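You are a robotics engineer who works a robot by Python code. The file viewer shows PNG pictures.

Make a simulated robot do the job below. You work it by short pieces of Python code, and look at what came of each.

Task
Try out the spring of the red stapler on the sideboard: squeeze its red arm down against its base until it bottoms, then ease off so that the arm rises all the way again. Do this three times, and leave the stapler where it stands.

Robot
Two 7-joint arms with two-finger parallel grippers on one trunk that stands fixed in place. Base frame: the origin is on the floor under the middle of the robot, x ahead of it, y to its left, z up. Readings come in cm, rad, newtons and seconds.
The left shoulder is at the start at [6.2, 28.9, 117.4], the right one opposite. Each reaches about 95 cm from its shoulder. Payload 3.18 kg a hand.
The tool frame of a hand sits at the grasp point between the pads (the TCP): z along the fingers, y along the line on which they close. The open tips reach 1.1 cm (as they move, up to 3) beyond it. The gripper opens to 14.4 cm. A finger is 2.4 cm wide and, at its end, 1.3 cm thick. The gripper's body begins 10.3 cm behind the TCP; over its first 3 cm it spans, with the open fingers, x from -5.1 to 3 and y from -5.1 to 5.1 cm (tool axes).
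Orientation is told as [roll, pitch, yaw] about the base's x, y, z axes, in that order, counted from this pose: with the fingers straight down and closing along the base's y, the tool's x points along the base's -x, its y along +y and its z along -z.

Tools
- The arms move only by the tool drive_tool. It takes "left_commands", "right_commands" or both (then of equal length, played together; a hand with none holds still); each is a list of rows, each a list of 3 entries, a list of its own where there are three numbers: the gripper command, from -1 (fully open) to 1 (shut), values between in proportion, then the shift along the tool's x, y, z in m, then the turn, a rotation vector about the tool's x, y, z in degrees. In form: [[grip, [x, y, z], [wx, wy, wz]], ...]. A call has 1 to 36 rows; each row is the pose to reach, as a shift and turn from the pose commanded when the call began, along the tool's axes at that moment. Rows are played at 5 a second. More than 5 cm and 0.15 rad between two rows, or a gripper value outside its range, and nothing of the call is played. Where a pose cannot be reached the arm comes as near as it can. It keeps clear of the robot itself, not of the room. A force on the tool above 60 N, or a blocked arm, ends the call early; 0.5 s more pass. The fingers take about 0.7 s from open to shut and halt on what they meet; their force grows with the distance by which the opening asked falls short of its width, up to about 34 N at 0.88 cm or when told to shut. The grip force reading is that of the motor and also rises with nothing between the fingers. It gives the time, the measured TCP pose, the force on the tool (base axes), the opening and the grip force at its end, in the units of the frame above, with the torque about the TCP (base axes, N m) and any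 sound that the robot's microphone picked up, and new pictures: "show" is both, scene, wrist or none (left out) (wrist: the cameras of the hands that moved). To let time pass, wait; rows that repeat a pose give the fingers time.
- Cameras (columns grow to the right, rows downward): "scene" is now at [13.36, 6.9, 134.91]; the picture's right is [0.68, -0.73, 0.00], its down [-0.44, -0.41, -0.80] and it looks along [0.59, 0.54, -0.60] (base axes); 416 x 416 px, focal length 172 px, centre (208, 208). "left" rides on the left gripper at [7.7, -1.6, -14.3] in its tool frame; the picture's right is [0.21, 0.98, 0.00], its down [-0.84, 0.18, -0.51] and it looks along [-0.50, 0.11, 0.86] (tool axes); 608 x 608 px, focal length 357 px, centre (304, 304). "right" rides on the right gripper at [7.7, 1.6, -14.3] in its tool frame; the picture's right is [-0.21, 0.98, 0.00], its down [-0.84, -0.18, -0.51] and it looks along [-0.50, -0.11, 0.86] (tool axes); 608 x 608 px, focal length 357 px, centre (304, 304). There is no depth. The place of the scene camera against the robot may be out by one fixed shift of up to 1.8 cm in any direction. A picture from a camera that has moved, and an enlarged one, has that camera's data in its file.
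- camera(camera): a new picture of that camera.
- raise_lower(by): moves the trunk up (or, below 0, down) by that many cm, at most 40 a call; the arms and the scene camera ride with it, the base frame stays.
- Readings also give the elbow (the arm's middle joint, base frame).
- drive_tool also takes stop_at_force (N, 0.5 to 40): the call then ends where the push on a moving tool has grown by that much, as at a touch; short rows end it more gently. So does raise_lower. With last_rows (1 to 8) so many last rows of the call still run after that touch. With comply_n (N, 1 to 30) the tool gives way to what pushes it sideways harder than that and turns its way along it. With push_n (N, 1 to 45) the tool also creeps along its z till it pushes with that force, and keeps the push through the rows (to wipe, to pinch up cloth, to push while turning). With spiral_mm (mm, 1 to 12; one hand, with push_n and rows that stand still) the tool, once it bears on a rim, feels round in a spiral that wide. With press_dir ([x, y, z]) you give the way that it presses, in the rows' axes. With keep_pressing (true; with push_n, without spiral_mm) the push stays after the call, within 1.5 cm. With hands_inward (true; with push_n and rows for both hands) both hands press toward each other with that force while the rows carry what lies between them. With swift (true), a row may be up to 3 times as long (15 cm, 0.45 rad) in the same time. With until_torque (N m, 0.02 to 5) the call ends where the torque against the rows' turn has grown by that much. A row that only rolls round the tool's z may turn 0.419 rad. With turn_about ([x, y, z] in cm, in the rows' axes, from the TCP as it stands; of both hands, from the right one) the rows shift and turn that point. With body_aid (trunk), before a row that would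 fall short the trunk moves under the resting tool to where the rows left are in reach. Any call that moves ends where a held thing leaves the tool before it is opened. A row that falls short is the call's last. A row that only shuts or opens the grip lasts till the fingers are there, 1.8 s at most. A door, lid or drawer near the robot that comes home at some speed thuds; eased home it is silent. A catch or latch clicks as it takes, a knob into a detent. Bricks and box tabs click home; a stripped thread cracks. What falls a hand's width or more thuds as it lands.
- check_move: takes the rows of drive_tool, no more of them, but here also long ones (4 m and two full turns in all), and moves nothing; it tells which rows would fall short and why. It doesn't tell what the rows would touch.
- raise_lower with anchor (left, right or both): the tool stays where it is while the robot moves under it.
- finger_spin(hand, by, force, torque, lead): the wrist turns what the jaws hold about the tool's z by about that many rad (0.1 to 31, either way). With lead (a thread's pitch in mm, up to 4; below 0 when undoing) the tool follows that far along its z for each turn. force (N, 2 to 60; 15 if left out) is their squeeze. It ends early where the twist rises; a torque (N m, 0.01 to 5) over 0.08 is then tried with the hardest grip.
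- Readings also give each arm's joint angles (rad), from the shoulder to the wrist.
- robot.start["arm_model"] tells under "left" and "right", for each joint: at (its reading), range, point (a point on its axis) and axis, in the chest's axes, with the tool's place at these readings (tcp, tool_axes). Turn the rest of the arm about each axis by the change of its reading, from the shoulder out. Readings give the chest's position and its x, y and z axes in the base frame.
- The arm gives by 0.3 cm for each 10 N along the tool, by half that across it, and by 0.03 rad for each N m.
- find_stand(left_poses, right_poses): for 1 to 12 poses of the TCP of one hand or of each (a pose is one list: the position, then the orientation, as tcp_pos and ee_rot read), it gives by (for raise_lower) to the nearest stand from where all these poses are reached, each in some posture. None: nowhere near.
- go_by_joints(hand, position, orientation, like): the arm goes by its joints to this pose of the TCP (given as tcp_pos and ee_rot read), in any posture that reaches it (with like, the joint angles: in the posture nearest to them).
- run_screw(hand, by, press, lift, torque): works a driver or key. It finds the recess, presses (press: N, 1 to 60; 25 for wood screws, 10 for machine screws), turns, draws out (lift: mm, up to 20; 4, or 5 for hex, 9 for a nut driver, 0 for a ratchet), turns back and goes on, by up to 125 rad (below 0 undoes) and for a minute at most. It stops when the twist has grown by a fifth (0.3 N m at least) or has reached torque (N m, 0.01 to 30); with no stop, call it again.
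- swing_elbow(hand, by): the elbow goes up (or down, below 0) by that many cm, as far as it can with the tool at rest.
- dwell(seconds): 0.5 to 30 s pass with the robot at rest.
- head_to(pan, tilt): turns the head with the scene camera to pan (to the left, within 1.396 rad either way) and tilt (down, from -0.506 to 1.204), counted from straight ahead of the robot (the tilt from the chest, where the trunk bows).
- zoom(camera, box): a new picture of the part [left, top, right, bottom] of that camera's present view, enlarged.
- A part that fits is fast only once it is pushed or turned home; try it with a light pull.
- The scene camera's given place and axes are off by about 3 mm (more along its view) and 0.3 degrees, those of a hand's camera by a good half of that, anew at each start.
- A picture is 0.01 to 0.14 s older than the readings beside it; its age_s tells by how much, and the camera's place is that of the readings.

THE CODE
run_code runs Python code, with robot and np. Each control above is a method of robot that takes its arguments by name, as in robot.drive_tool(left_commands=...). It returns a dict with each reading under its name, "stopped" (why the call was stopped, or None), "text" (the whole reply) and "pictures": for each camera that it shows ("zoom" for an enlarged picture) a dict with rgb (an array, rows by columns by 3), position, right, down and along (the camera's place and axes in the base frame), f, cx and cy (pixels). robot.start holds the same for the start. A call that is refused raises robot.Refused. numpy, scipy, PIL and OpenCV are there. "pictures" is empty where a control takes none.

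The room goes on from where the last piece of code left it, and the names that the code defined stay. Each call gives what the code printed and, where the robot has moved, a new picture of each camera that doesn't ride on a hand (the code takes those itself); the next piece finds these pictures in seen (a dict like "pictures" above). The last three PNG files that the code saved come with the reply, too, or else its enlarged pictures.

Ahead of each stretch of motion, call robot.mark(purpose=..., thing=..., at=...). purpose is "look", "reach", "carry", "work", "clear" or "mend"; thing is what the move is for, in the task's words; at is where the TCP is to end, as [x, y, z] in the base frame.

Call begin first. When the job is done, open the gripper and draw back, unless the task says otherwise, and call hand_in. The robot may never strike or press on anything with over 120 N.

Request:
begin()

```text
The code runs in /workdir/runs/start0.
clock: 0.0
left_tcp_pos: [37.01, 43.27, 114.39]
left_ee_rot: [0.0, 0.0, -0.001]
left_wrist_force: [-0.5, -1.5, 0.7]
left_wrist_torque: [-0.01, -0.01, -0.02]
left_grip_width: 14.41
left_grasp_force: 0.1
left_joint angles: [0.195, 2.246, 0.143, 2.096, 2.843, -1.773, 1.04]
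left_elbow: [6.15, 57.05, 140.5]
right_tcp_pos: [41.69, 3.84, 107.22]
right_ee_rot: [0.0, 0.002, 0.0]
right_wrist_force: [-0.1, 0.5, -0.6]
right_wrist_torque: [0.01, -0.03, -0.02]
right_grip_width: 14.35
right_grasp_force: 0.0
right_joint angles: [2.098, 0.112, -1.644, 1.717, -1.672, 1.798, -2.133]
right_elbow: [39.04, -29.82, 133.68]
trunk travel left (down, up): [-25.5, 11.5]
chest position: [4.24, -0.03, 117.55]
chest axes: [[0.9983, -0.0004, -0.0587], [0.0004, 1.0, 0.0], [0.0587, 0.0, 0.9983]]
head pan, tilt: [0.749, 0.644]
at 0 s; pictures: scene
```

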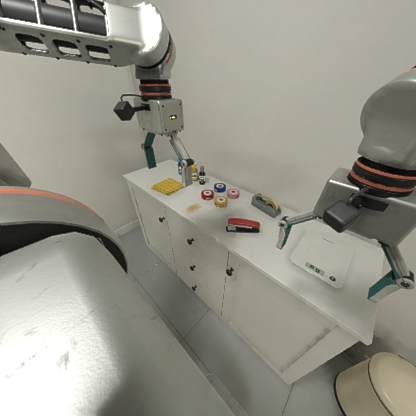

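```python
from PIL import Image
print(robot.start.keys())
print(robot.start['arm_model'])
z=robot.zoom(camera="scene", box=[208,190,278,260])
Image.fromarray(z['pictures']['zoom']['rgb']).save('z1.png')
print({k:v for k,v in z['pictures']['zoom'].items() if k!='rgb'})
Z1=z['pictures']['zoom']
L0=robot.camera(camera="left")['pictures']['left']
R0=robot.camera(camera="right")['pictures']['right']
Image.fromarray(L0['rgb']).save('l.png')
Image.fromarray(R0['rgb']).save('r.png')
for p in (L0,R0): print({k:v for k,v in p.items() if k!='rgb'})
```

```text
dict_keys(['stopped', 'text', 'clock', 'left_tcp_pos', 'left_ee_rot', 'left_wrist_force', 'left_wrist_torque', 'left_grip_width', 'left_grasp_force', 'left_joint angles', 'left_elbow', 'right_tcp_pos', 'right_ee_rot', 'right_wrist_force', 'right_wrist_torque', 'right_grip_width', 'right_grasp_force', 'right_joint angles', 'right_elbow', 'trunk travel left (down, up)', 'chest position', 'chest axes', 'head pan, tilt', 'pictures', 'arm_model'])
{'left': {'at': [0.19478, 2.24624, 0.14347, 2.09562, 2.84332, -1.77273, 1.04074], 'range': [[-1.15192, 2.96706], [-0.40143, 2.56563], [-2.56563, 2.56563], [0.03491, 2.51327], [-2.86234, 2.86234], [-2.86234, 2.86234], [-3.00197, 3.00197]], 'point': [[2.0, 21.56, 0.0], [2.0, 28.86, 0.0], [0.68, 37.38, 6.7], [0.57, 56.99, 23.27], [11.21, 53.92, 24.89], [31.37, 43.22, 23.82], [31.7, 43.22, 18.33]], 'axis': [[0.0, -1.0, 0.0], [0.9811, 0.0, 0.1936], [0.121, -0.7805, -0.6134], [0.2897, 0.6188, -0.7302], [-0.8823, 0.4684, 0.0469], [-0.7755, -0.4384, 0.4543], [-0.0601, -0.0001, 0.9982]], 'slides': [False, False, False, False, False, False, False], 'tcp': [32.88, 43.22, -1.23], 'tool_axes': [[-0.9982, -0.0007, -0.0601], [-0.0007, 1.0, 0.0001], [0.0601, 0.0001, -0.9982]]}, 'right': {'at': [2.09823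, 0.111, -1.64445, 1.7181, -1.67185, 1.79769, -2.13227], 'range': [[-1.15192, 2.96706], [-0.40143, 2.56563], [-2.56563, 2.56563], [0.03491, 2.51327], [-2.86234, 2.86234], [-2.86234, 2.86234], [-3.00197, 3.00197]], 'point': [[2.0, -21.56, 0.0], [2.0, -28.86, 0.0], [11.38, -30.07, 5.46], [33.68, -29.79, 18.18], [36.45, -18.97, 18.85], [36.57, 3.81, 16.99], [36.88, 3.81, 11.5]], 'axis': [[0.0, -1.0, 0.0], [0.5033, 0.0, -0.8641], [0.8588, -0.1109, 0.5002], [-0.4948, 0.0732, 0.8659], [0.0051, 0.9967, -0.0813], [-0.7029, 0.4613, -0.5415], [0.0576, 0.0, -0.9983]], 'slides': [False, False, False, False, False, False, False], 'tcp': [38.01, 3.81, -8.07], 'tool_axes': [[-0.9983, 0.0002, -0.0576], [0.0002, 1.0, 0.0], [0.0576, 0.0, -0.9983]]}}
{'position': array([ 13.36,   6.9 , 134.91]), 'right': array([ 0.681 , -0.7323,  0.    ]), 'down': array([-0.4392, -0.4084, -0.8002]), 'along': array([ 0.586 ,  0.5449, -0.5998]), 'f': 1024.8, 'cx': 0.0, 'cy': 107.0, 'age_s': 0.033}
{'position': array([ 29.33,  41.49, 128.62]), 'right': array([-2.107e-01,  9.775e-01, -8.000e-04]), 'down': array([0.8414, 0.1818, 0.509 ]), 'along': array([ 0.4977,  0.1066, -0.8608]), 'f': 356.9, 'cx': 304.0, 'cy': 304.0, 'age_s': 0.043}
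{'position': array([ 33.99,   5.45, 121.64]), 'right': array([ 2.093e-01,  9.778e-01, -5.000e-04]), 'down': array([ 0.8428, -0.1802,  0.5071]), 'along': array([ 0.4958, -0.1066, -0.8619]), 'f': 356.9, 'cx': 304.0, 'cy': 304.0, 'age_s': 0.051}
at 0 s; pictures: z1.png, l.png, r.png
```

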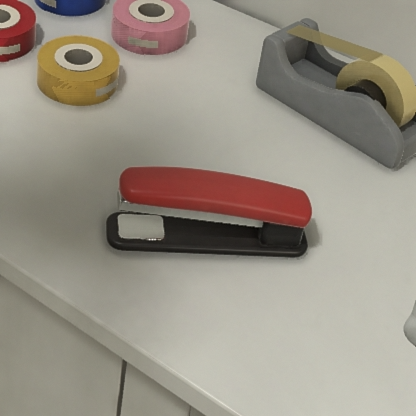

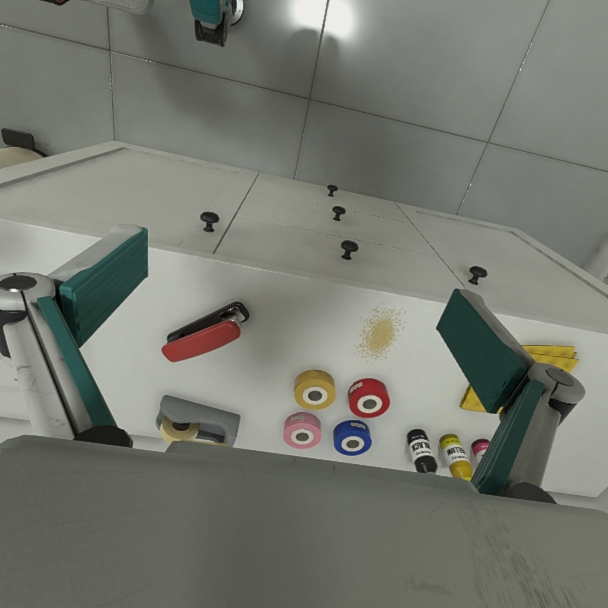

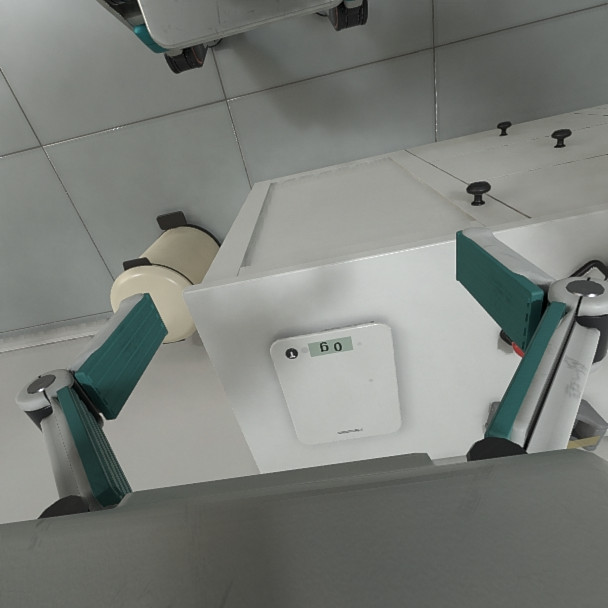

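```python
z=robot.zoom(camera="left", box=[150,280,260,390]); Z2=z['pictures']['zoom']
Image.fromarray(Z2['rgb']).save('z2.png')
print({k:v for k,v in Z2.items() if k!='rgb'},Z2['rgb'].shape)
z=robot.zoom(camera="scene", box=[218,200,268,250]); Z3=z['pictures']['zoom']
Image.fromarray(Z3['rgb']).resize((832,832),Image.LANCZOS).save('z3.png')
print({k:v for k,v in Z3.items() if k!='rgb'},Z3['rgb'].shape)
```

```text
{'position': array([ 29.33,  41.49, 128.62]), 'right': array([-2.107e-01,  9.775e-01, -8.000e-04]), 'down': array([0.8414, 0.1818, 0.509 ]), 'along': array([ 0.4977,  0.1066, -0.8608]), 'f': 1972.9, 'cx': 851.2, 'cy': 132.7, 'age_s': 0.043} (608, 608, 3)
{'position': array([ 13.36,   6.9 , 134.91]), 'right': array([ 0.681 , -0.7323,  0.    ]), 'down': array([-0.4392, -0.4084, -0.8002]), 'along': array([ 0.586 ,  0.5449, -0.5998]), 'f': 1434.8, 'cx': -83.2, 'cy': 66.6, 'age_s': 0.033} (416, 416, 3)
at 0 s; pictures: z2.png, z3.png
```

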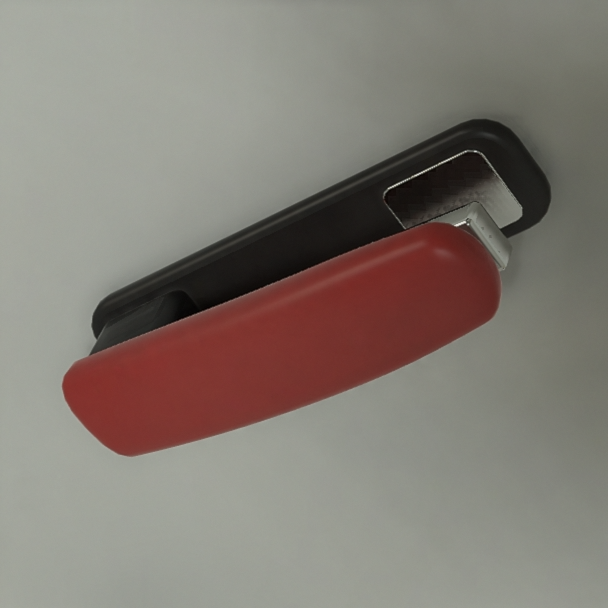

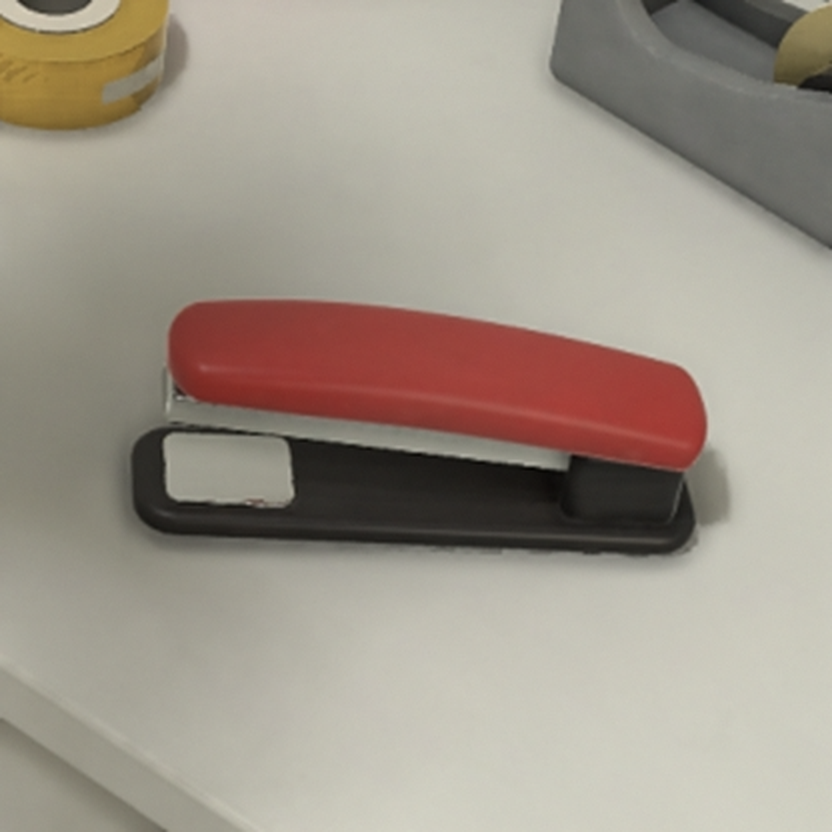

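```python
def ray(P,u,v):
    d=P['right']*(u-P['cx'])/P['f']+P['down']*(v-P['cy'])/P['f']+P['along']
    return np.array(P['position'],float),d/np.linalg.norm(d)
def tri(rs):
    A=np.zeros((3,3));b=np.zeros(3)
    for o,d in rs:
        M=np.eye(3)-np.outer(d,d);A+=M;b+=M@o
    p=np.linalg.solve(A,b)
    return p.round(2),[round(float(np.linalg.norm(np.cross(p-o,d))),2) for o,d in rs]
def onz(r,z):
    o,d=r; return (o+d*(z-o[2])/d[2]).round(2)
def proj(P,p):
    q=np.array(p)-P['position']; 
    return np.array([P['cx']+P['f']*(q@P['right'])/(q@P['along']),P['cy']+P['f']*(q@P['down'])/(q@P['along'])])
for a,b in [((381,193),(296,508)),((478,147),(166,501)),((527,215),(162,432))]:
    print(tri([ray(Z2,*a),ray(Z3,b[0]/2,b[1]/2)]))
ZA=robot.zoom(camera="right", box=[458,160,608,310])['pictures']['zoom']
ZB=robot.zoom(camera="left", box=[150,180,300,330])['pictures']['zoom']
ZC=robot.zoom(camera="scene", box=[200,230,270,300])['pictures']['zoom']
Image.fromarray(ZA['rgb']).save('a.png');Image.fromarray(ZB['rgb']).save('b.png');Image.fromarray(ZC['rgb']).save('c.png')
```

```text
(array([60.94, 34.82, 82.26]), [0.11, 0.11])
(array([58.68, 37.32, 82.5 ]), [0.08, 0.08])
(array([60.52, 38.92, 82.65]), [0.1, 0.1])
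at 0 s; pictures: a.png, b.png, c.png
```

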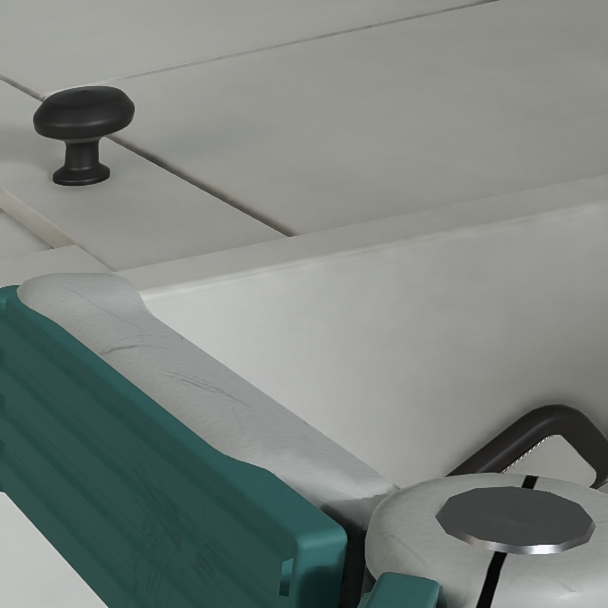

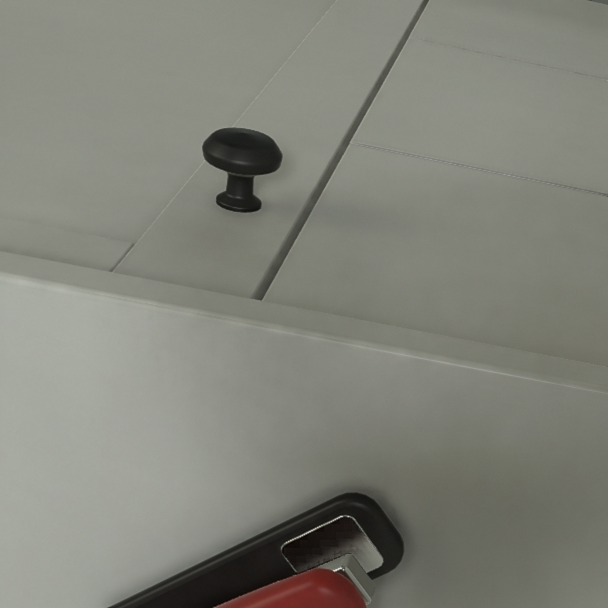

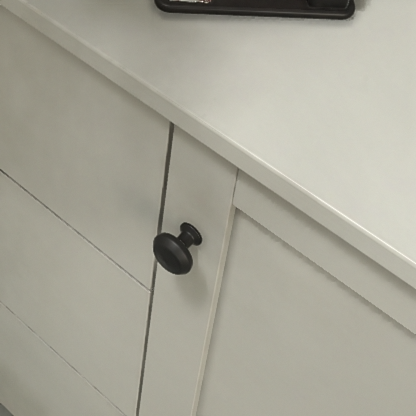

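```python
k=tri([ray(ZA,84,113),ray(ZB,242,151)]);print('knob',k, proj(ZC,k[0]))
print(tri([ray(ZA,84,113),ray(ZB,242,151),ray(ZC,173,254)]))
a=tri([ray(ZA,557,432),ray(Z2,478,149)]);print('anvil',a, proj(Z3,a[0])*2)
for nm,a_,b_ in [('front red near corner highlight',(447,255),(203,370)),('mag front near bottom',(477,202),(168,420)),('rear red near bottom corner',(72,362),(692,468)),('rear far top corner',(128,456),(678,364)),('front far top',(492,320),(195,303))]:
    print(nm,tri([ray(Z2,*a_),ray(Z3,b_[0]/2,b_[1]/2)]))
```

```text
knob (array([51.67, 28.95, 65.59]), [0.0, 0.0]) [181.4830793  268.73190078]
(array([51.45, 29.18, 66.53]), [0.57, 0.11, 0.63])
anvil (array([59.81, 37.19, 80.73]), [0.02, 0.02]) [189.41418351 531.64965493]
front red near corner highlight (array([59.65, 37.26, 86.41]), [0.11, 0.11])
mag front near bottom (array([58.9 , 37.69, 84.91]), [0.13, 0.13])
rear red near bottom corner (array([66.98, 27.17, 84.39]), [0.14, 0.14])
rear far top corner (array([69.29, 29.05, 85.27]), [0.14, 0.14])
front far top (array([61.11, 38.68, 86.89]), [0.12, 0.12])
at 0 s; pictures: none, as the robot has not moved
```

```python
ZD=robot.zoom(camera="right", box=[260,305,410,455])['pictures']['zoom']
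ZE=robot.zoom(camera="scene", box=[285,220,360,295])['pictures']['zoom']
ZF=robot.zoom(camera="left", box=[275,350,395,470])['pictures']['zoom']
ZG=robot.zoom(camera="scene", box=[185,160,255,230])['pictures']['zoom']
def up(P,s): return Image.fromarray(P['rgb']).resize((s,s),Image.LANCZOS)
im=Image.new('RGB',(608+832,832));im.paste(up(ZD,608),(0,0));im.paste(up(ZE,832),(608,0));im.save('a.png')
im=Image.new('RGB',(608+832,832));im.paste(up(ZF,608),(0,0));im.paste(up(ZG,832),(608,0));im.save('b.png')
```

```text
at 0 s; pictures: a.png, b.png
```

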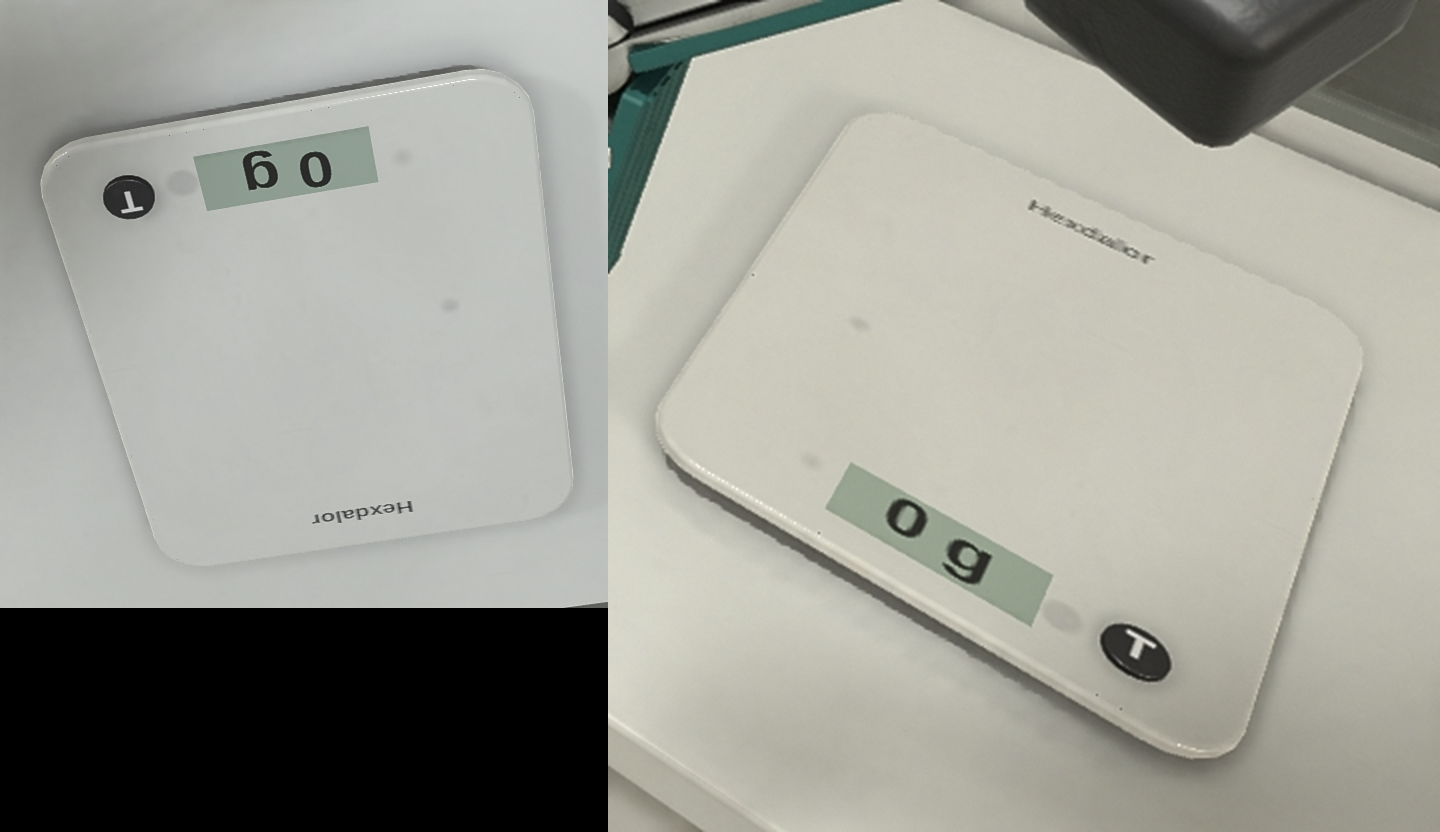

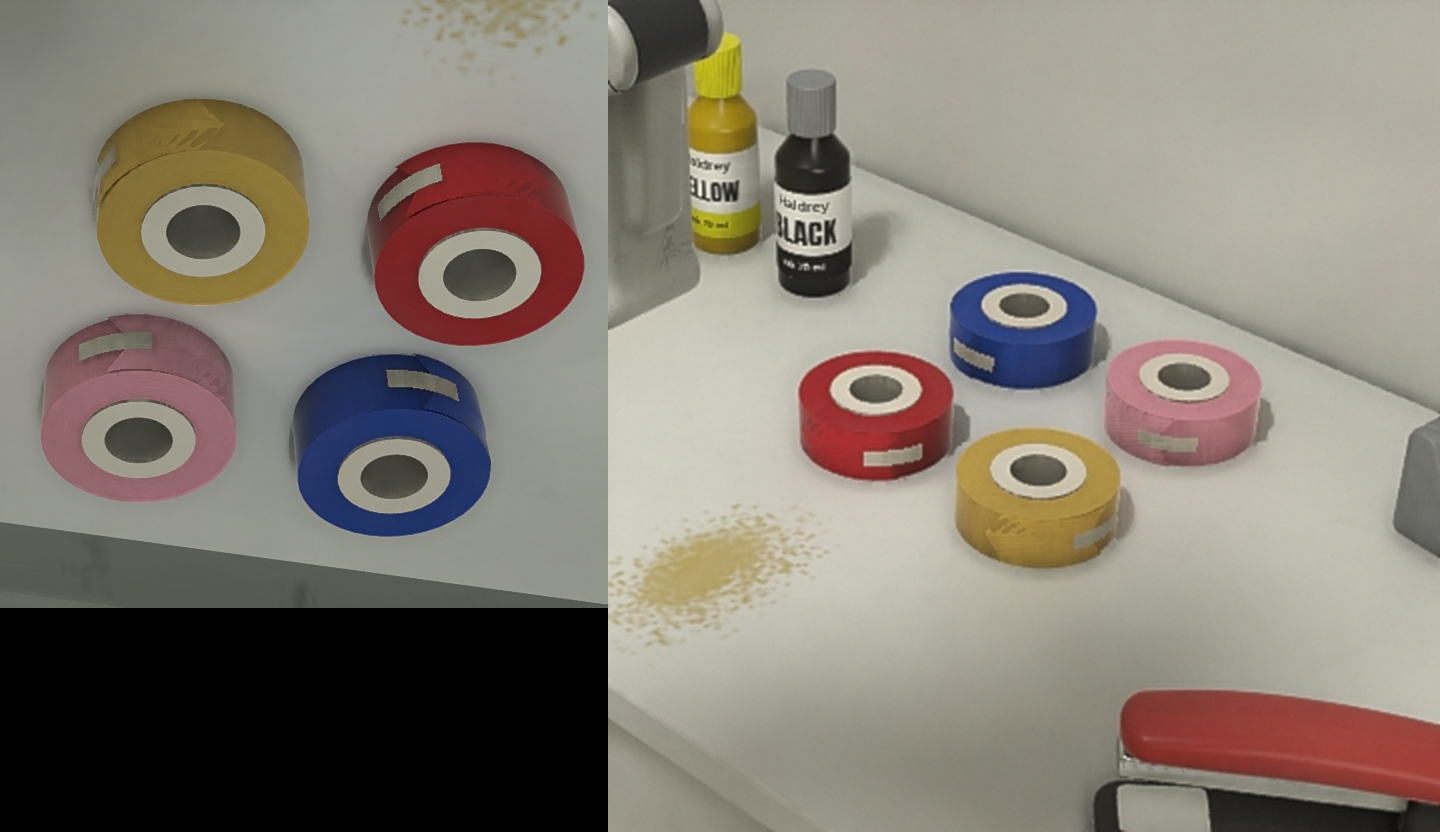

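```python
from scipy.optimize import least_squares
from scipy.spatial.transform import Rotation as Rot
S=lambda u,v:((u-608)/2,v/2)
obs=[
 [('r',ZA,(84,113)),('l',ZB,(242,151)),('s',ZC,(173,254))],
 [('r',ZA,(557,433)),('l',Z2,(477,150)),('s',Z3,(84,249.5))],
 [('r',ZD,(369,126)),('s',ZE,S(825,509))],
 [('r',ZD,(378,182)),('s',ZE,S(851,462))],
 [('r',ZD,(193,156)),('s',ZE,S(1033,627))],
 [('r',ZD,(207,211)),('s',ZE,S(1053,575))],
 [('r',ZD,(450,305)),('s',ZE,S(859,324))],
 [('r',ZD,(362,512)),('s',ZE,S(1090,233))],
 [('l',ZF,(203,231)),('s',ZG,S(1038,470))],
 [('l',ZF,(479,274)),('s',ZG,S(876,388))],
 [('l',ZF,(138,439)),('s',ZG,S(1184,376))],
 [('l',ZF,(394,476)),('s',ZG,S(1024,305))],
 [('l',Z2,(384,194)),('s',Z3,(147,252.5))],
]
def corr(x,c,P,uv):
    i='slr'.index(c)*6
    o,d=ray(P,*uv)
    return o+x[i:i+3],Rot.from_rotvec(x[i+3:i+6]).apply(d)
def tri0(rs):
    A=np.zeros((3,3));b=np.zeros(3)
    for o,d in rs:
        M=np.eye(3)-np.outer(d,d);A+=M;b+=M@o
    return np.linalg.solve(A,b)
sig=np.array([1,1,1,.004,.004,.004]+[.15,.15,.15,.0025,.0025,.0025]*2)
def res(x):
    r=[];ps=[]
    for ob in obs:
        rs=[corr(x,*o) for o in ob];p=tri0(rs);ps.append(p)
        for o,d in rs: r+=list(np.cross(p-o,d)/0.04)
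    ps=np.array(ps)
    r+=list((ps[2:8,2]-ps[2:8,2].mean())/0.1)+list((ps[8:12,2]-ps[8:12,2].mean())/0.15)
    res.ps=ps
    return np.r_[r,x/sig]
sol=least_squares(res,np.zeros(18));X=sol.x;print(X.reshape(3,6).round(4),sol.cost);res(X);print(res.ps.round(2))
for nm,a_,b_ in [('anvil far front',(524,214),(164,435)),('front red near corner highlight',(447,255),(203,370)),('mag front near bottom',(477,202),(168,420)),('rear red near bottom corner',(72,362),(692,468)),('rear far top corner',(128,456),(678,364)),('front far top',(492,320),(195,303))]:
    print(nm,tri([corr(X,'l',Z2,a_),corr(X,'s',Z3,(b_[0]/2,b_[1]/2))]))
```

```text
[[-3.041e-01 -8.533e-01 -1.089e-01 -5.100e-03 -7.000e-04  3.300e-03]
 [-5.860e-02 -3.680e-02  9.270e-02  4.000e-04 -1.100e-03 -2.400e-03]
 [ 6.550e-02  5.600e-02 -9.030e-02  9.000e-04  1.000e-03  4.000e-04]] 9.092280809062455
[[51.58 28.91 65.88]
 [59.7  37.11 80.94]
 [63.17  5.83 81.8 ]
 [65.58  5.81 81.8 ]
 [62.97 -0.19 82.07]
 [65.61 -0.2  81.77]
 [71.66  7.59 81.85]
 [81.93  2.85 81.85]
 [73.71 52.88 82.96]
 [73.65 62.83 83.03]
 [84.7  52.89 82.98]
 [84.74 62.93 82.94]
 [61.89 34.62 80.79]]
anvil far front (array([61.5 , 38.68, 81.04]), [0.04, 0.04])
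front red near corner highlight (array([60.57, 37.06, 85.  ]), [0.02, 0.02])
mag front near bottom (array([59.82, 37.5 , 83.43]), [0.01, 0.01])
rear red near bottom corner (array([67.94, 26.67, 83.15]), [0.03, 0.03])
rear far top corner (array([70.31, 28.6 , 84.05]), [0.01, 0.01])
front far top (array([62.08, 38.52, 85.5 ]), [0.02, 0.02])
at 0 s; pictures: none, as the robot has not moved
```

```python
for uv in [(105,296),(300,199),(465,122),(495,121),(520,143),(548,185),(545,212),(515,235)]:
    print('base L',uv,onz(corr(X,'l',Z2,uv),80.4))
for uv in [(132,470),(135,505),(165,533),(400,543),(670,553),(695,520),(160,428)]:
    print('base S',uv,onz(corr(X,'s',Z3,(uv[0]/2,uv[1]/2)),80.4))
for uv in [(200,302),(280,300),(360,305),(440,314),(520,327),(600,344),(675,364)]:
    print('far top S',uv,onz(corr(X,'s',Z3,(uv[0]/2,uv[1]/2)),85.3))
print(robot.find_stand(left_poses=[[62.4,36.4,88,0,0,0],[62.4,36.4,85,0,0,0],[62.4,36.4,85,0,0,0.66]])['text'])
```

```text
base L (105, 296) [67.51 26.73 80.4 ]
base L (300, 199) [62.82 32.2  80.4 ]
base L (465, 122) [59.23 36.6  80.4 ]
base L (495, 121) [59.02 37.43 80.4 ]
base L (520, 143) [59.6  38.21 80.4 ]
base L (548, 185) [60.84 39.18 80.4 ]
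base L (545, 212) [61.78 39.22 80.4 ]
base L (515, 235) [62.77 38.46 80.4 ]
base S (132, 470) [60.33 38.84 80.4 ]
base S (135, 505) [59.33 37.94 80.4 ]
base S (165, 533) [59.04 36.71 80.4 ]
base S (400, 543) [63.03 31.94 80.4 ]
base S (670, 553) [67.62 26.54 80.4 ]
base S (695, 520) [69.17 26.69 80.4 ]
base S (160, 428) [62.19 39.32 80.4 ]
far top S (200, 302) [62.37 38.57 85.3 ]
far top S (280, 300) [63.9  37.07 85.3 ]
far top S (360, 305) [65.2  35.41 85.3 ]
far top S (440, 314) [66.35 33.65 85.3 ]
far top S (520, 327) [67.35 31.83 85.3 ]
far top S (600, 344) [68.21 29.94 85.3 ]
far top S (675, 364) [68.86 28.11 85.3 ]
by: -10.0
at 0 s; pictures: scene
```

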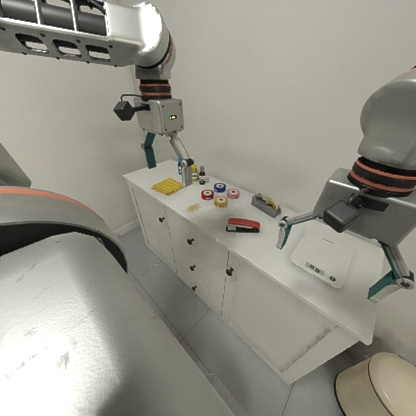

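```python
R0m=np.diag([-1.,1,-1])
def Rt(rpy): return Rot.from_euler('xyz',rpy).as_matrix()@R0m
def rows_for(p0,Ra,poses,grips):
    rows=[]
    for (p,R),g in zip(poses,grips):
        rows.append([float(g),list(map(float,Ra.T@(np.array(p)-p0)/100)),list(map(float,np.degrees(Rot.from_matrix(Ra.T@R).as_rotvec())))])
    return rows
p0=np.array(robot.start['left_tcp_pos']);Ra=Rt(robot.start['left_ee_rot'])
for yaw in (0.70,0,-0.87):
    poses=[([62.1,36.4,z],Rt([0,0,yaw])) for z in (94,90,88,86,84)]
    print(yaw,robot.check_move(left_commands=rows_for(p0,Ra,poses,[1]*5))['text'])
```

```text
0.7 every row is in reach
0 every row is in reach
-0.87 every row is in reach
at 0 s; pictures: scene
```

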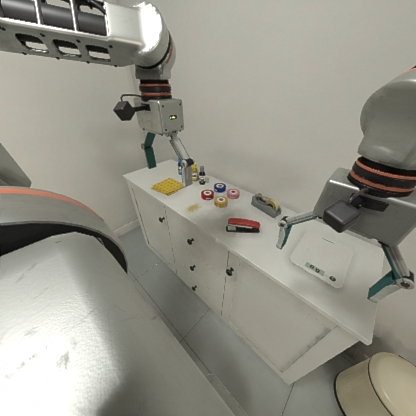

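```python
tgt=np.array([62.1,36.4,92.0])
N=14
c=np.array([tgt[0]-2,tgt[1]+0.5,104.0])
poses=[];gr=[]
for i in range(1,N+1):
    t=i/N;s=t*t*(3-2*t)
    poses.append(((1-s)**2*p0+2*s*(1-s)*c+s*s*tgt,Rt([0,0,0.70*s])));gr.append(min(1,-1+2*i/8))
robot.mark(purpose="reach",thing="red arm of the stapler",at=list(map(float,tgt)))
r=robot.drive_tool(left_commands=rows_for(p0,Ra,poses,gr),show="wrist")
print(r['text'])
L1=r['pictures']['left'];Image.fromarray(L1['rgb']).save('l.png')
Z4=robot.zoom(camera="left",box=[160,220,400,460])['pictures']['zoom'];Image.fromarray(Z4['rgb']).save('a.png')
Z5=robot.zoom(camera="scene",box=[203,180,273,250])['pictures']['zoom'];up(Z5,832).save('b.png')
print({k:v for k,v in Z4.items() if k!='rgb'});print({k:v for k,v in Z5.items() if k!='rgb'})
```

```text
clock: 3.4
left_tcp_pos: [62.0, 36.42, 92.17]
left_ee_rot: [0.003, -0.004, 0.701]
left_wrist_force: [0.2, -0.6, -0.3]
left_wrist_torque: [0.0, 0.03, -0.01]
left_grip_width: 0.0
left_grasp_force: 26.6
left_joint angles: [-0.998, 2.496, 0.698, 1.463, 2.452, -1.33, 1.593]
left_elbow: [33.5, 49.26, 130.24]
right_tcp_pos: [41.69, 3.85, 107.22]
right_ee_rot: [0.0, 0.002, 0.0]
right_wrist_force: [-1.1, -1.1, 0.8]
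right_wrist_torque: [0.0, 0.01, 0.01]
right_grip_width: 14.35
right_grasp_force: 0.0
right_joint angles: [2.096, 0.112, -1.646, 1.719, -1.672, 1.796, -2.131]
right_elbow: [39.04, -29.82, 133.68]
left joints allow a turn about the tool's z of: [4.712, -1.396]
trunk travel left (down, up): [-25.5, 11.5]
chest position: [4.27, -0.01, 117.52]
chest axes: [[0.9983, 0.0, -0.0579], [0.0, 1.0, 0.0], [0.0579, 0.0, 0.9983]]
head pan, tilt: [0.749, 0.644]
{'position': array([ 57.31,  30.12, 106.25]), 'right': array([-0.7906,  0.6122,  0.0021]), 'down': array([0.5267, 0.6784, 0.5122]), 'along': array([ 0.3122,  0.4061, -0.8589]), 'f': 904.3, 'cx': 364.8, 'cy': 212.8, 'age_s': 0.025}
{'position': array([ 13.33,   6.91, 134.96]), 'right': array([ 0.6812, -0.7321,  0.    ]), 'down': array([-0.4391, -0.4086, -0.8001]), 'along': array([ 0.5858,  0.5451, -0.5998]), 'f': 1024.8, 'cx': 29.7, 'cy': 166.4, 'age_s': 0.049}
at 3 s; pictures: scene, l.png, a.png, b.png
```

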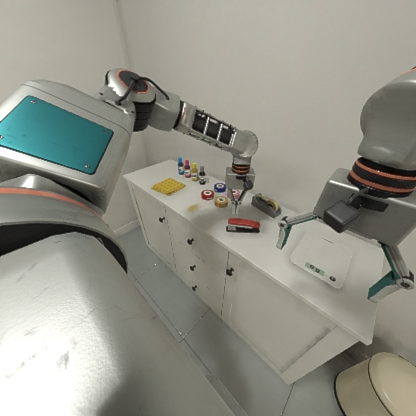

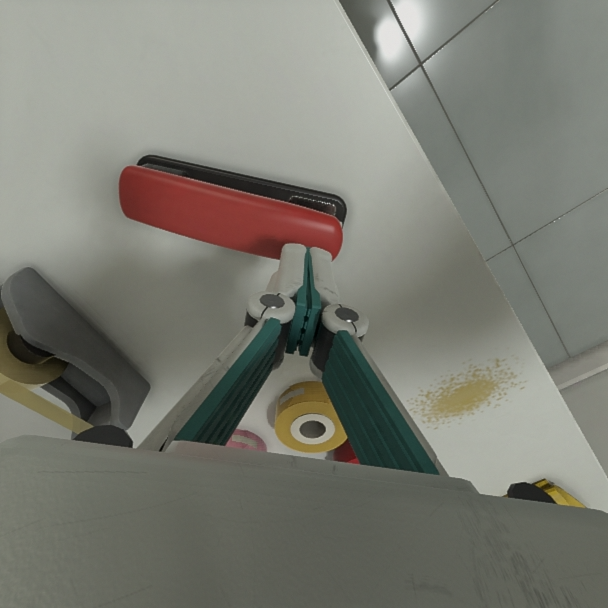

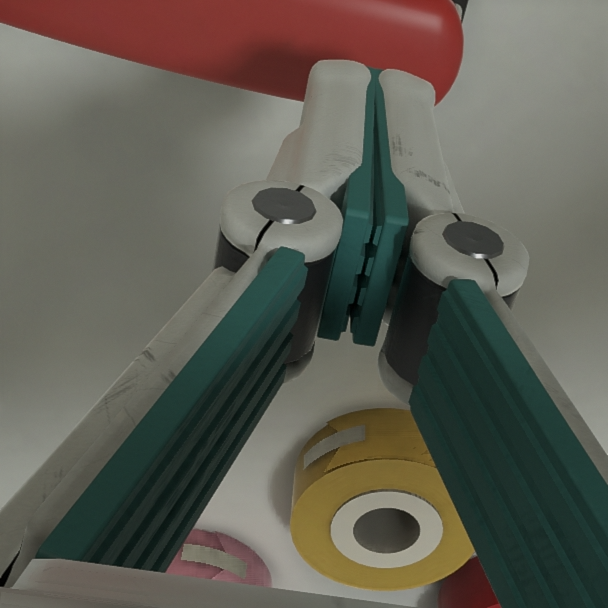

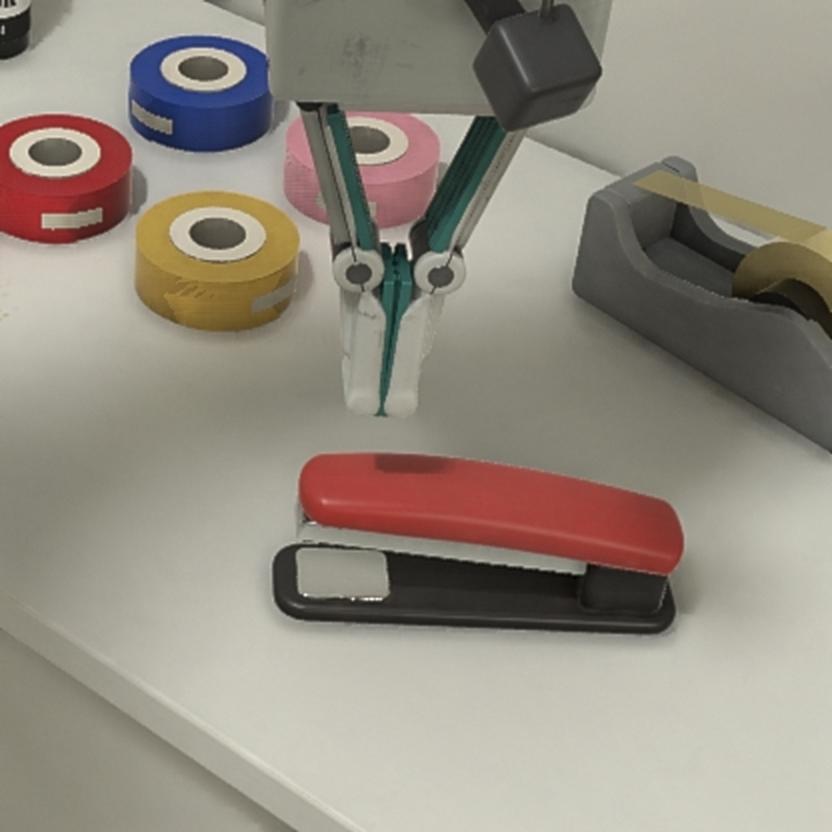

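```python
Z6=robot.zoom(camera="left",box=[110,90,360,340])['pictures']['zoom'];up(Z6,1216).save('a.png')
print('tip',tri([corr(X,'l',Z4,(375,68)),corr(X,'s',Z5,(381/2,416/2))]))
pc=np.array(r['left_tcp_pos']);Rc=Rt(r['left_ee_rot'])
print(robot.check_move(left_commands=[[1,[0,0,d/100],[0,0,0]] for d in (2,4,5,6,7,8)])['text'])
```

```text
tip (array([61.19, 35.53, 89.55]), [0.01, 0.01])
every row is in reach
at 3 s; pictures: scene, a.png
```

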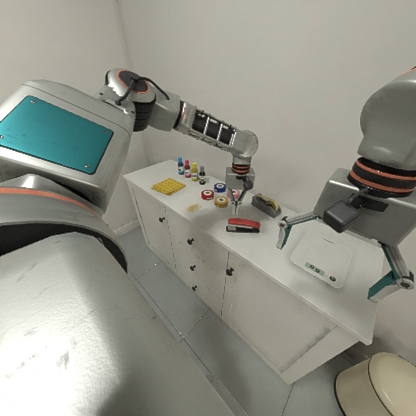

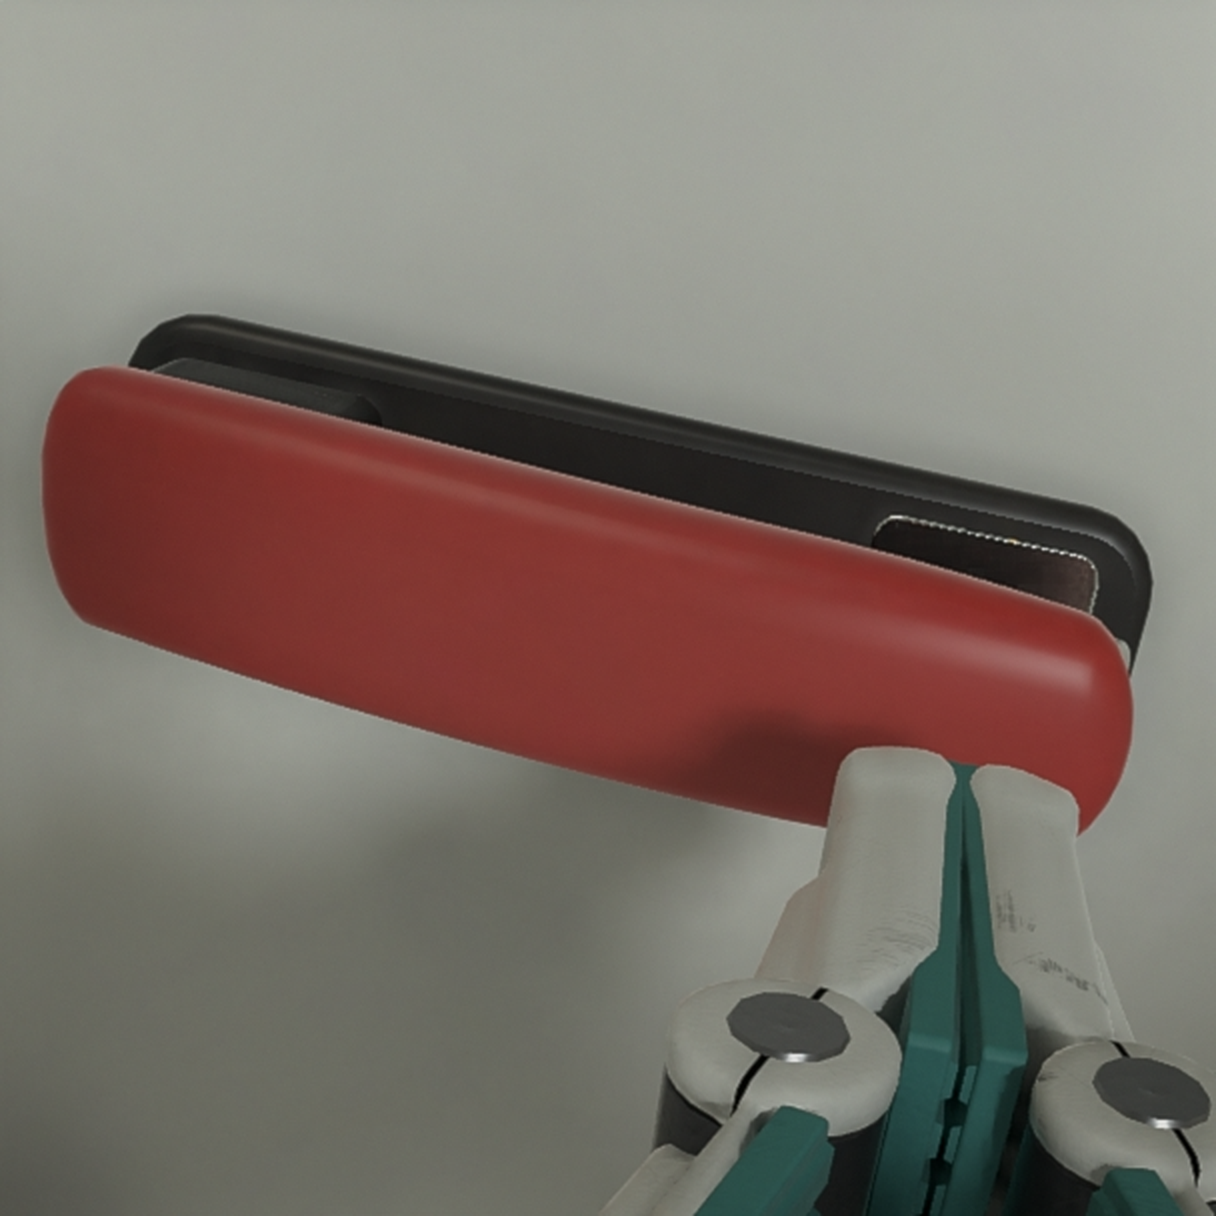

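```python
u=np.array([-np.sin(.7),np.cos(.7),0]);n=np.array([np.cos(.7),np.sin(.7),0])
def loc(p): q=np.array(p)-pc; return np.round([q@u,q@n,p[2]],2)
h=lambda a,b:(a/2,b/2)
for a_,b_,c_ in [((1092,560),(477,150),(84,249.5)),((884,521),(384,194),(147,252.5))]:
    t=tri([ray(Z6,*h(*a_)),corr(X,'l',Z2,b_),corr(X,'s',Z3,c_)]);print(t,loc(t[0]))
print('tip',loc([61.19,35.53,89.55]))
for uv,z in [((1090,614),84.6),((900,555),84.4),((600,483),83.9),((120,367),83.2),((826,828),85.4),((600,778),85.2),((90,624),84),((1132,715),85.1),((1085,828),85.3),((44,470),83.7),((220,316),80.4),((1090,505),80.4),((1152,585),80.5)]:
    print(uv,loc(onz(ray(Z6,*h(*uv)),z)))
```

```text
(array([59.79, 37.09, 80.84]), [0.1, 0.02, 0.11]) [ 1.94 -1.26 80.84]
(array([61.88, 34.64, 80.81]), [0.05, 0.02, 0.03]) [-1.28 -1.24 80.81]
tip [-0.16 -1.19 89.55]
(1090, 614) [ 1.46 -1.57 84.6 ]
(900, 555) [-1.04 -1.74 84.4 ]
(600, 483) [-4.89 -1.7  83.9 ]
(120, 367) [-11.02  -1.68  83.2 ]
(826, 828) [-1.31  1.67 85.4 ]
(600, 778) [-4.29  1.68 85.2 ]
(90, 624) [-11.17   1.45  84.  ]
(1132, 715) [ 2.23 -0.55 85.1 ]
(1085, 828) [ 2.    1.01 85.3 ]
(44, 470) [-11.8   -0.34  83.7 ]
(220, 316) [-10.77  -1.92  80.4 ]
(1090, 505) [ 1.67 -1.97 80.4 ]
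(1152, 585) [ 2.86 -1.04 80.5 ]
at 3 s; pictures: none, as the robot has not moved
```

```python
def brief(r): print(r['stopped'],'|',r['clock'],r['left_tcp_pos'],r['left_ee_rot'],'F',r['left_wrist_force'],'T',r['left_wrist_torque'],[l for l in r['text'].split('\n') if 'sound' in l.lower() or 'hear' in l.lower()])
def look(name):
    P=robot.zoom(camera="scene", box=[218,200,268,250])['pictures']['zoom'];up(P,832).save(name);return P
ds=list(np.arange(0.5,4.01,0.5))+list(np.arange(4.25,5.51,0.25))+list(np.arange(5.65,7.61,0.15))
robot.mark(purpose="work",thing="red arm of the stapler: first squeeze",at=[62.05,36.4,86.0])
r=robot.drive_tool(left_commands=[[1,[0,0,float(d)/100],[0,0,0]] for d in ds],stop_at_force=22,show="wrist")
print(r['text'])
D1=look('a.png');Image.fromarray(r['pictures']['left']['rgb']).save('l.png')
```

```text
clock: 7.8
left_tcp_pos: [62.13, 36.53, 87.02]
left_ee_rot: [0.003, -0.002, 0.701]
left_wrist_force: [-2.4, 1.0, 4.0]
left_wrist_torque: [0.0, 0.06, -0.03]
left_grip_width: 0.0
left_grasp_force: 26.7
left_joint angles: [-1.096, 2.499, 0.7, 1.443, 2.377, -1.239, 1.573]
left_elbow: [35.0, 48.84, 127.81]
right_tcp_pos: [41.63, 3.75, 107.3]
right_ee_rot: [0.0, 0.0, 0.0]
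right_wrist_force: [-0.3, 0.3, -0.3]
right_wrist_torque: [0.03, -0.07, -0.01]
right_grip_width: 14.41
right_grasp_force: 0.1
right_joint angles: [2.096, 0.112, -1.646, 1.719, -1.672, 1.798, -2.131]
right_elbow: [39.04, -29.82, 133.68]
left joints allow a turn about the tool's z of: [4.538, -1.396]
trunk travel left (down, up): [-25.6, 11.4]
chest position: [4.01, -0.01, 117.53]
chest axes: [[0.9984, 0.0, -0.057], [0.0, 1.0, 0.0002], [0.057, -0.0002, 0.9984]]
head pan, tilt: [0.749, 0.644]
heard: thud
stopped in row 20 (left hand): the force on the tool changed by as much as was asked; the commanded pose now lies on the row's line, as far along as the tool got
at 8 s; pictures: scene, a.png, l.png
```

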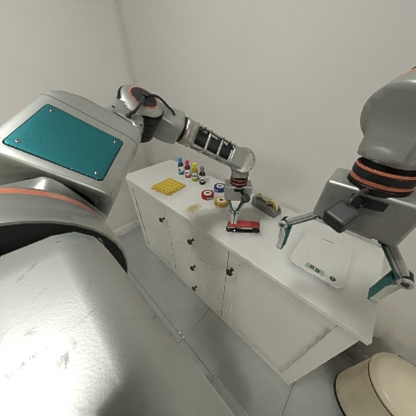

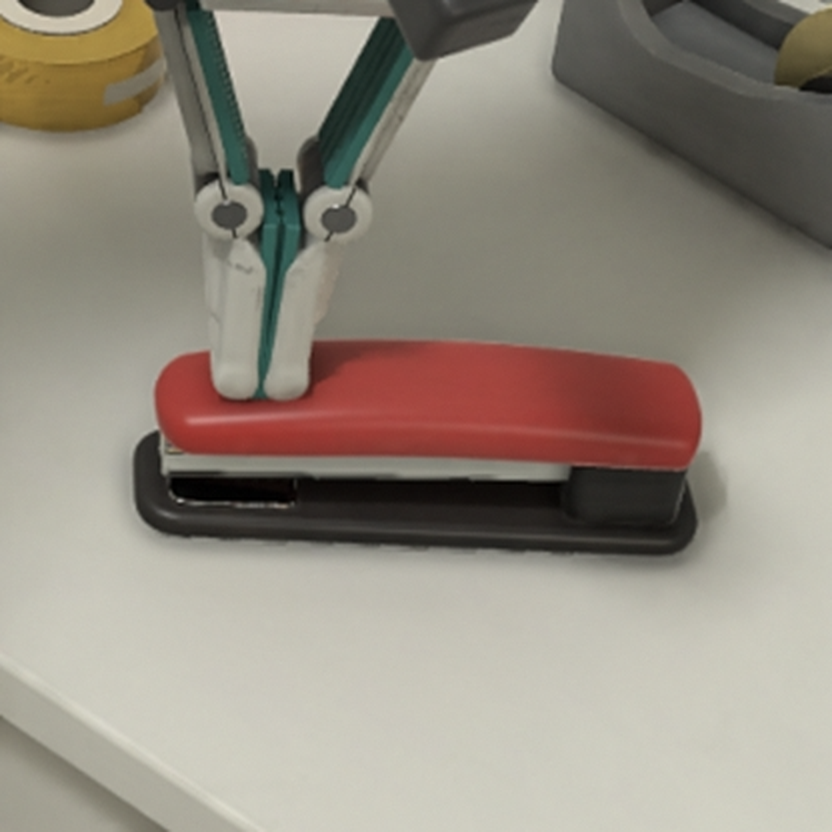

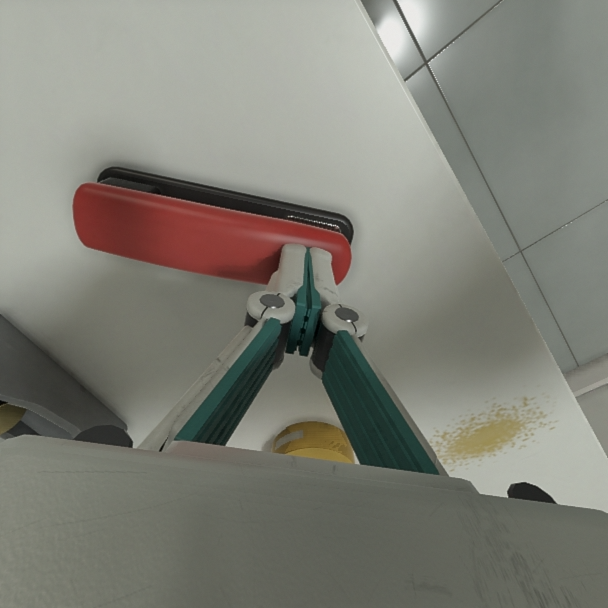

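```python
ds=[0.2,0.4,0.6,0.8,1.0,1.2,1.2,1.2]
r=robot.drive_tool(left_commands=[[1,[0,0,float(d)/100],[0,0,0]] for d in ds])
brief(r);print(r['left_joint angles'])
D2=look('a.png')
```

```text
None | 9.7 [61.98, 36.47, 86.81] [-0.001, -0.002, 0.701] F [-5.3, 4.6, 25.5] T [0.04, 0.11, 0.01] []
[-1.103, 2.499, 0.702, 1.438, 2.375, -1.232, 1.564]
at 10 s; pictures: scene, a.png
```

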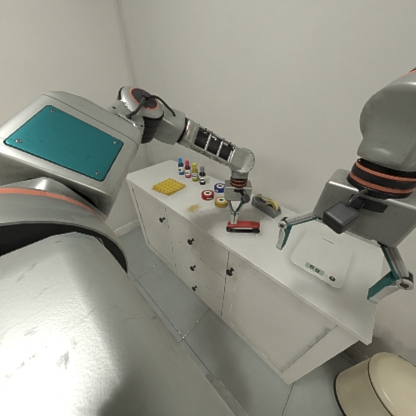

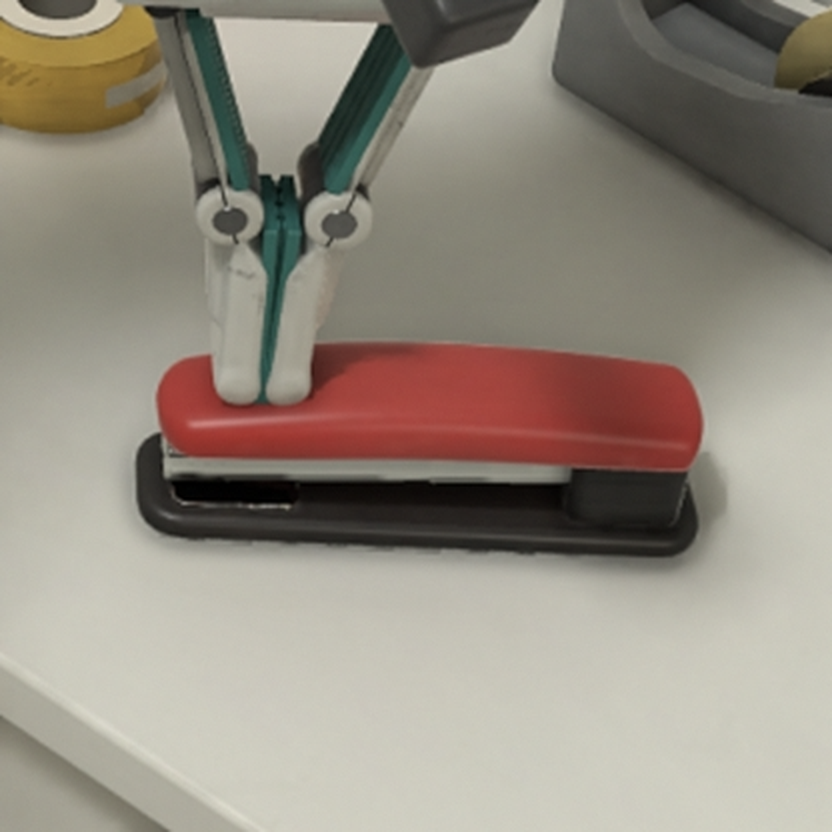

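```python
P=robot.zoom(camera="scene", box=[222,214,246,238])['pictures']['zoom'];up(P,832).save('a.png');D2b=P
P=robot.zoom(camera="left", box=[260,180,370,290])['pictures']['zoom'];up(P,832).save('b.png')
P=robot.zoom(camera="right", box=[508,230,608,330])['pictures']['zoom'];up(P,832).save('c.png')
def onlat(rr,lat):
    o,d=rr;t=(lat-(o-pc)@n)/(d@n);return loc(o+t*d)
for nm,P,uv,lat in [('mag up',Z3,(168,420),-1.0),('mag up rear',Z3,(566,470),-1.0),('mag dn',D2,(168,478),-1.0),('mag dn rear',D2,(568,483),-1.0),('anvil',D2,(235,506),-1.3),('hl up',Z3,(203,370),-0.7),('hl d1',D1,(188,420),-0.7),('hl d2',D2,(190,424),-0.7)]:
    print(nm,onlat(corr(X,'s',P,h(*uv)),lat))
```

```text
mag up [ 2.23 -1.   83.47]
mag up rear [-8.32 -1.   82.24]
mag dn [ 2.18 -1.   81.47]
mag dn rear [-8.37 -1.   81.88]
anvil [ 0.36 -1.3  80.83]
hl up [ 1.42 -0.7  85.  ]
hl d1 [ 1.73 -0.7  83.27]
hl d2 [ 1.72 -0.7  83.18]
at 10 s; pictures: a.png, b.png, c.png
```

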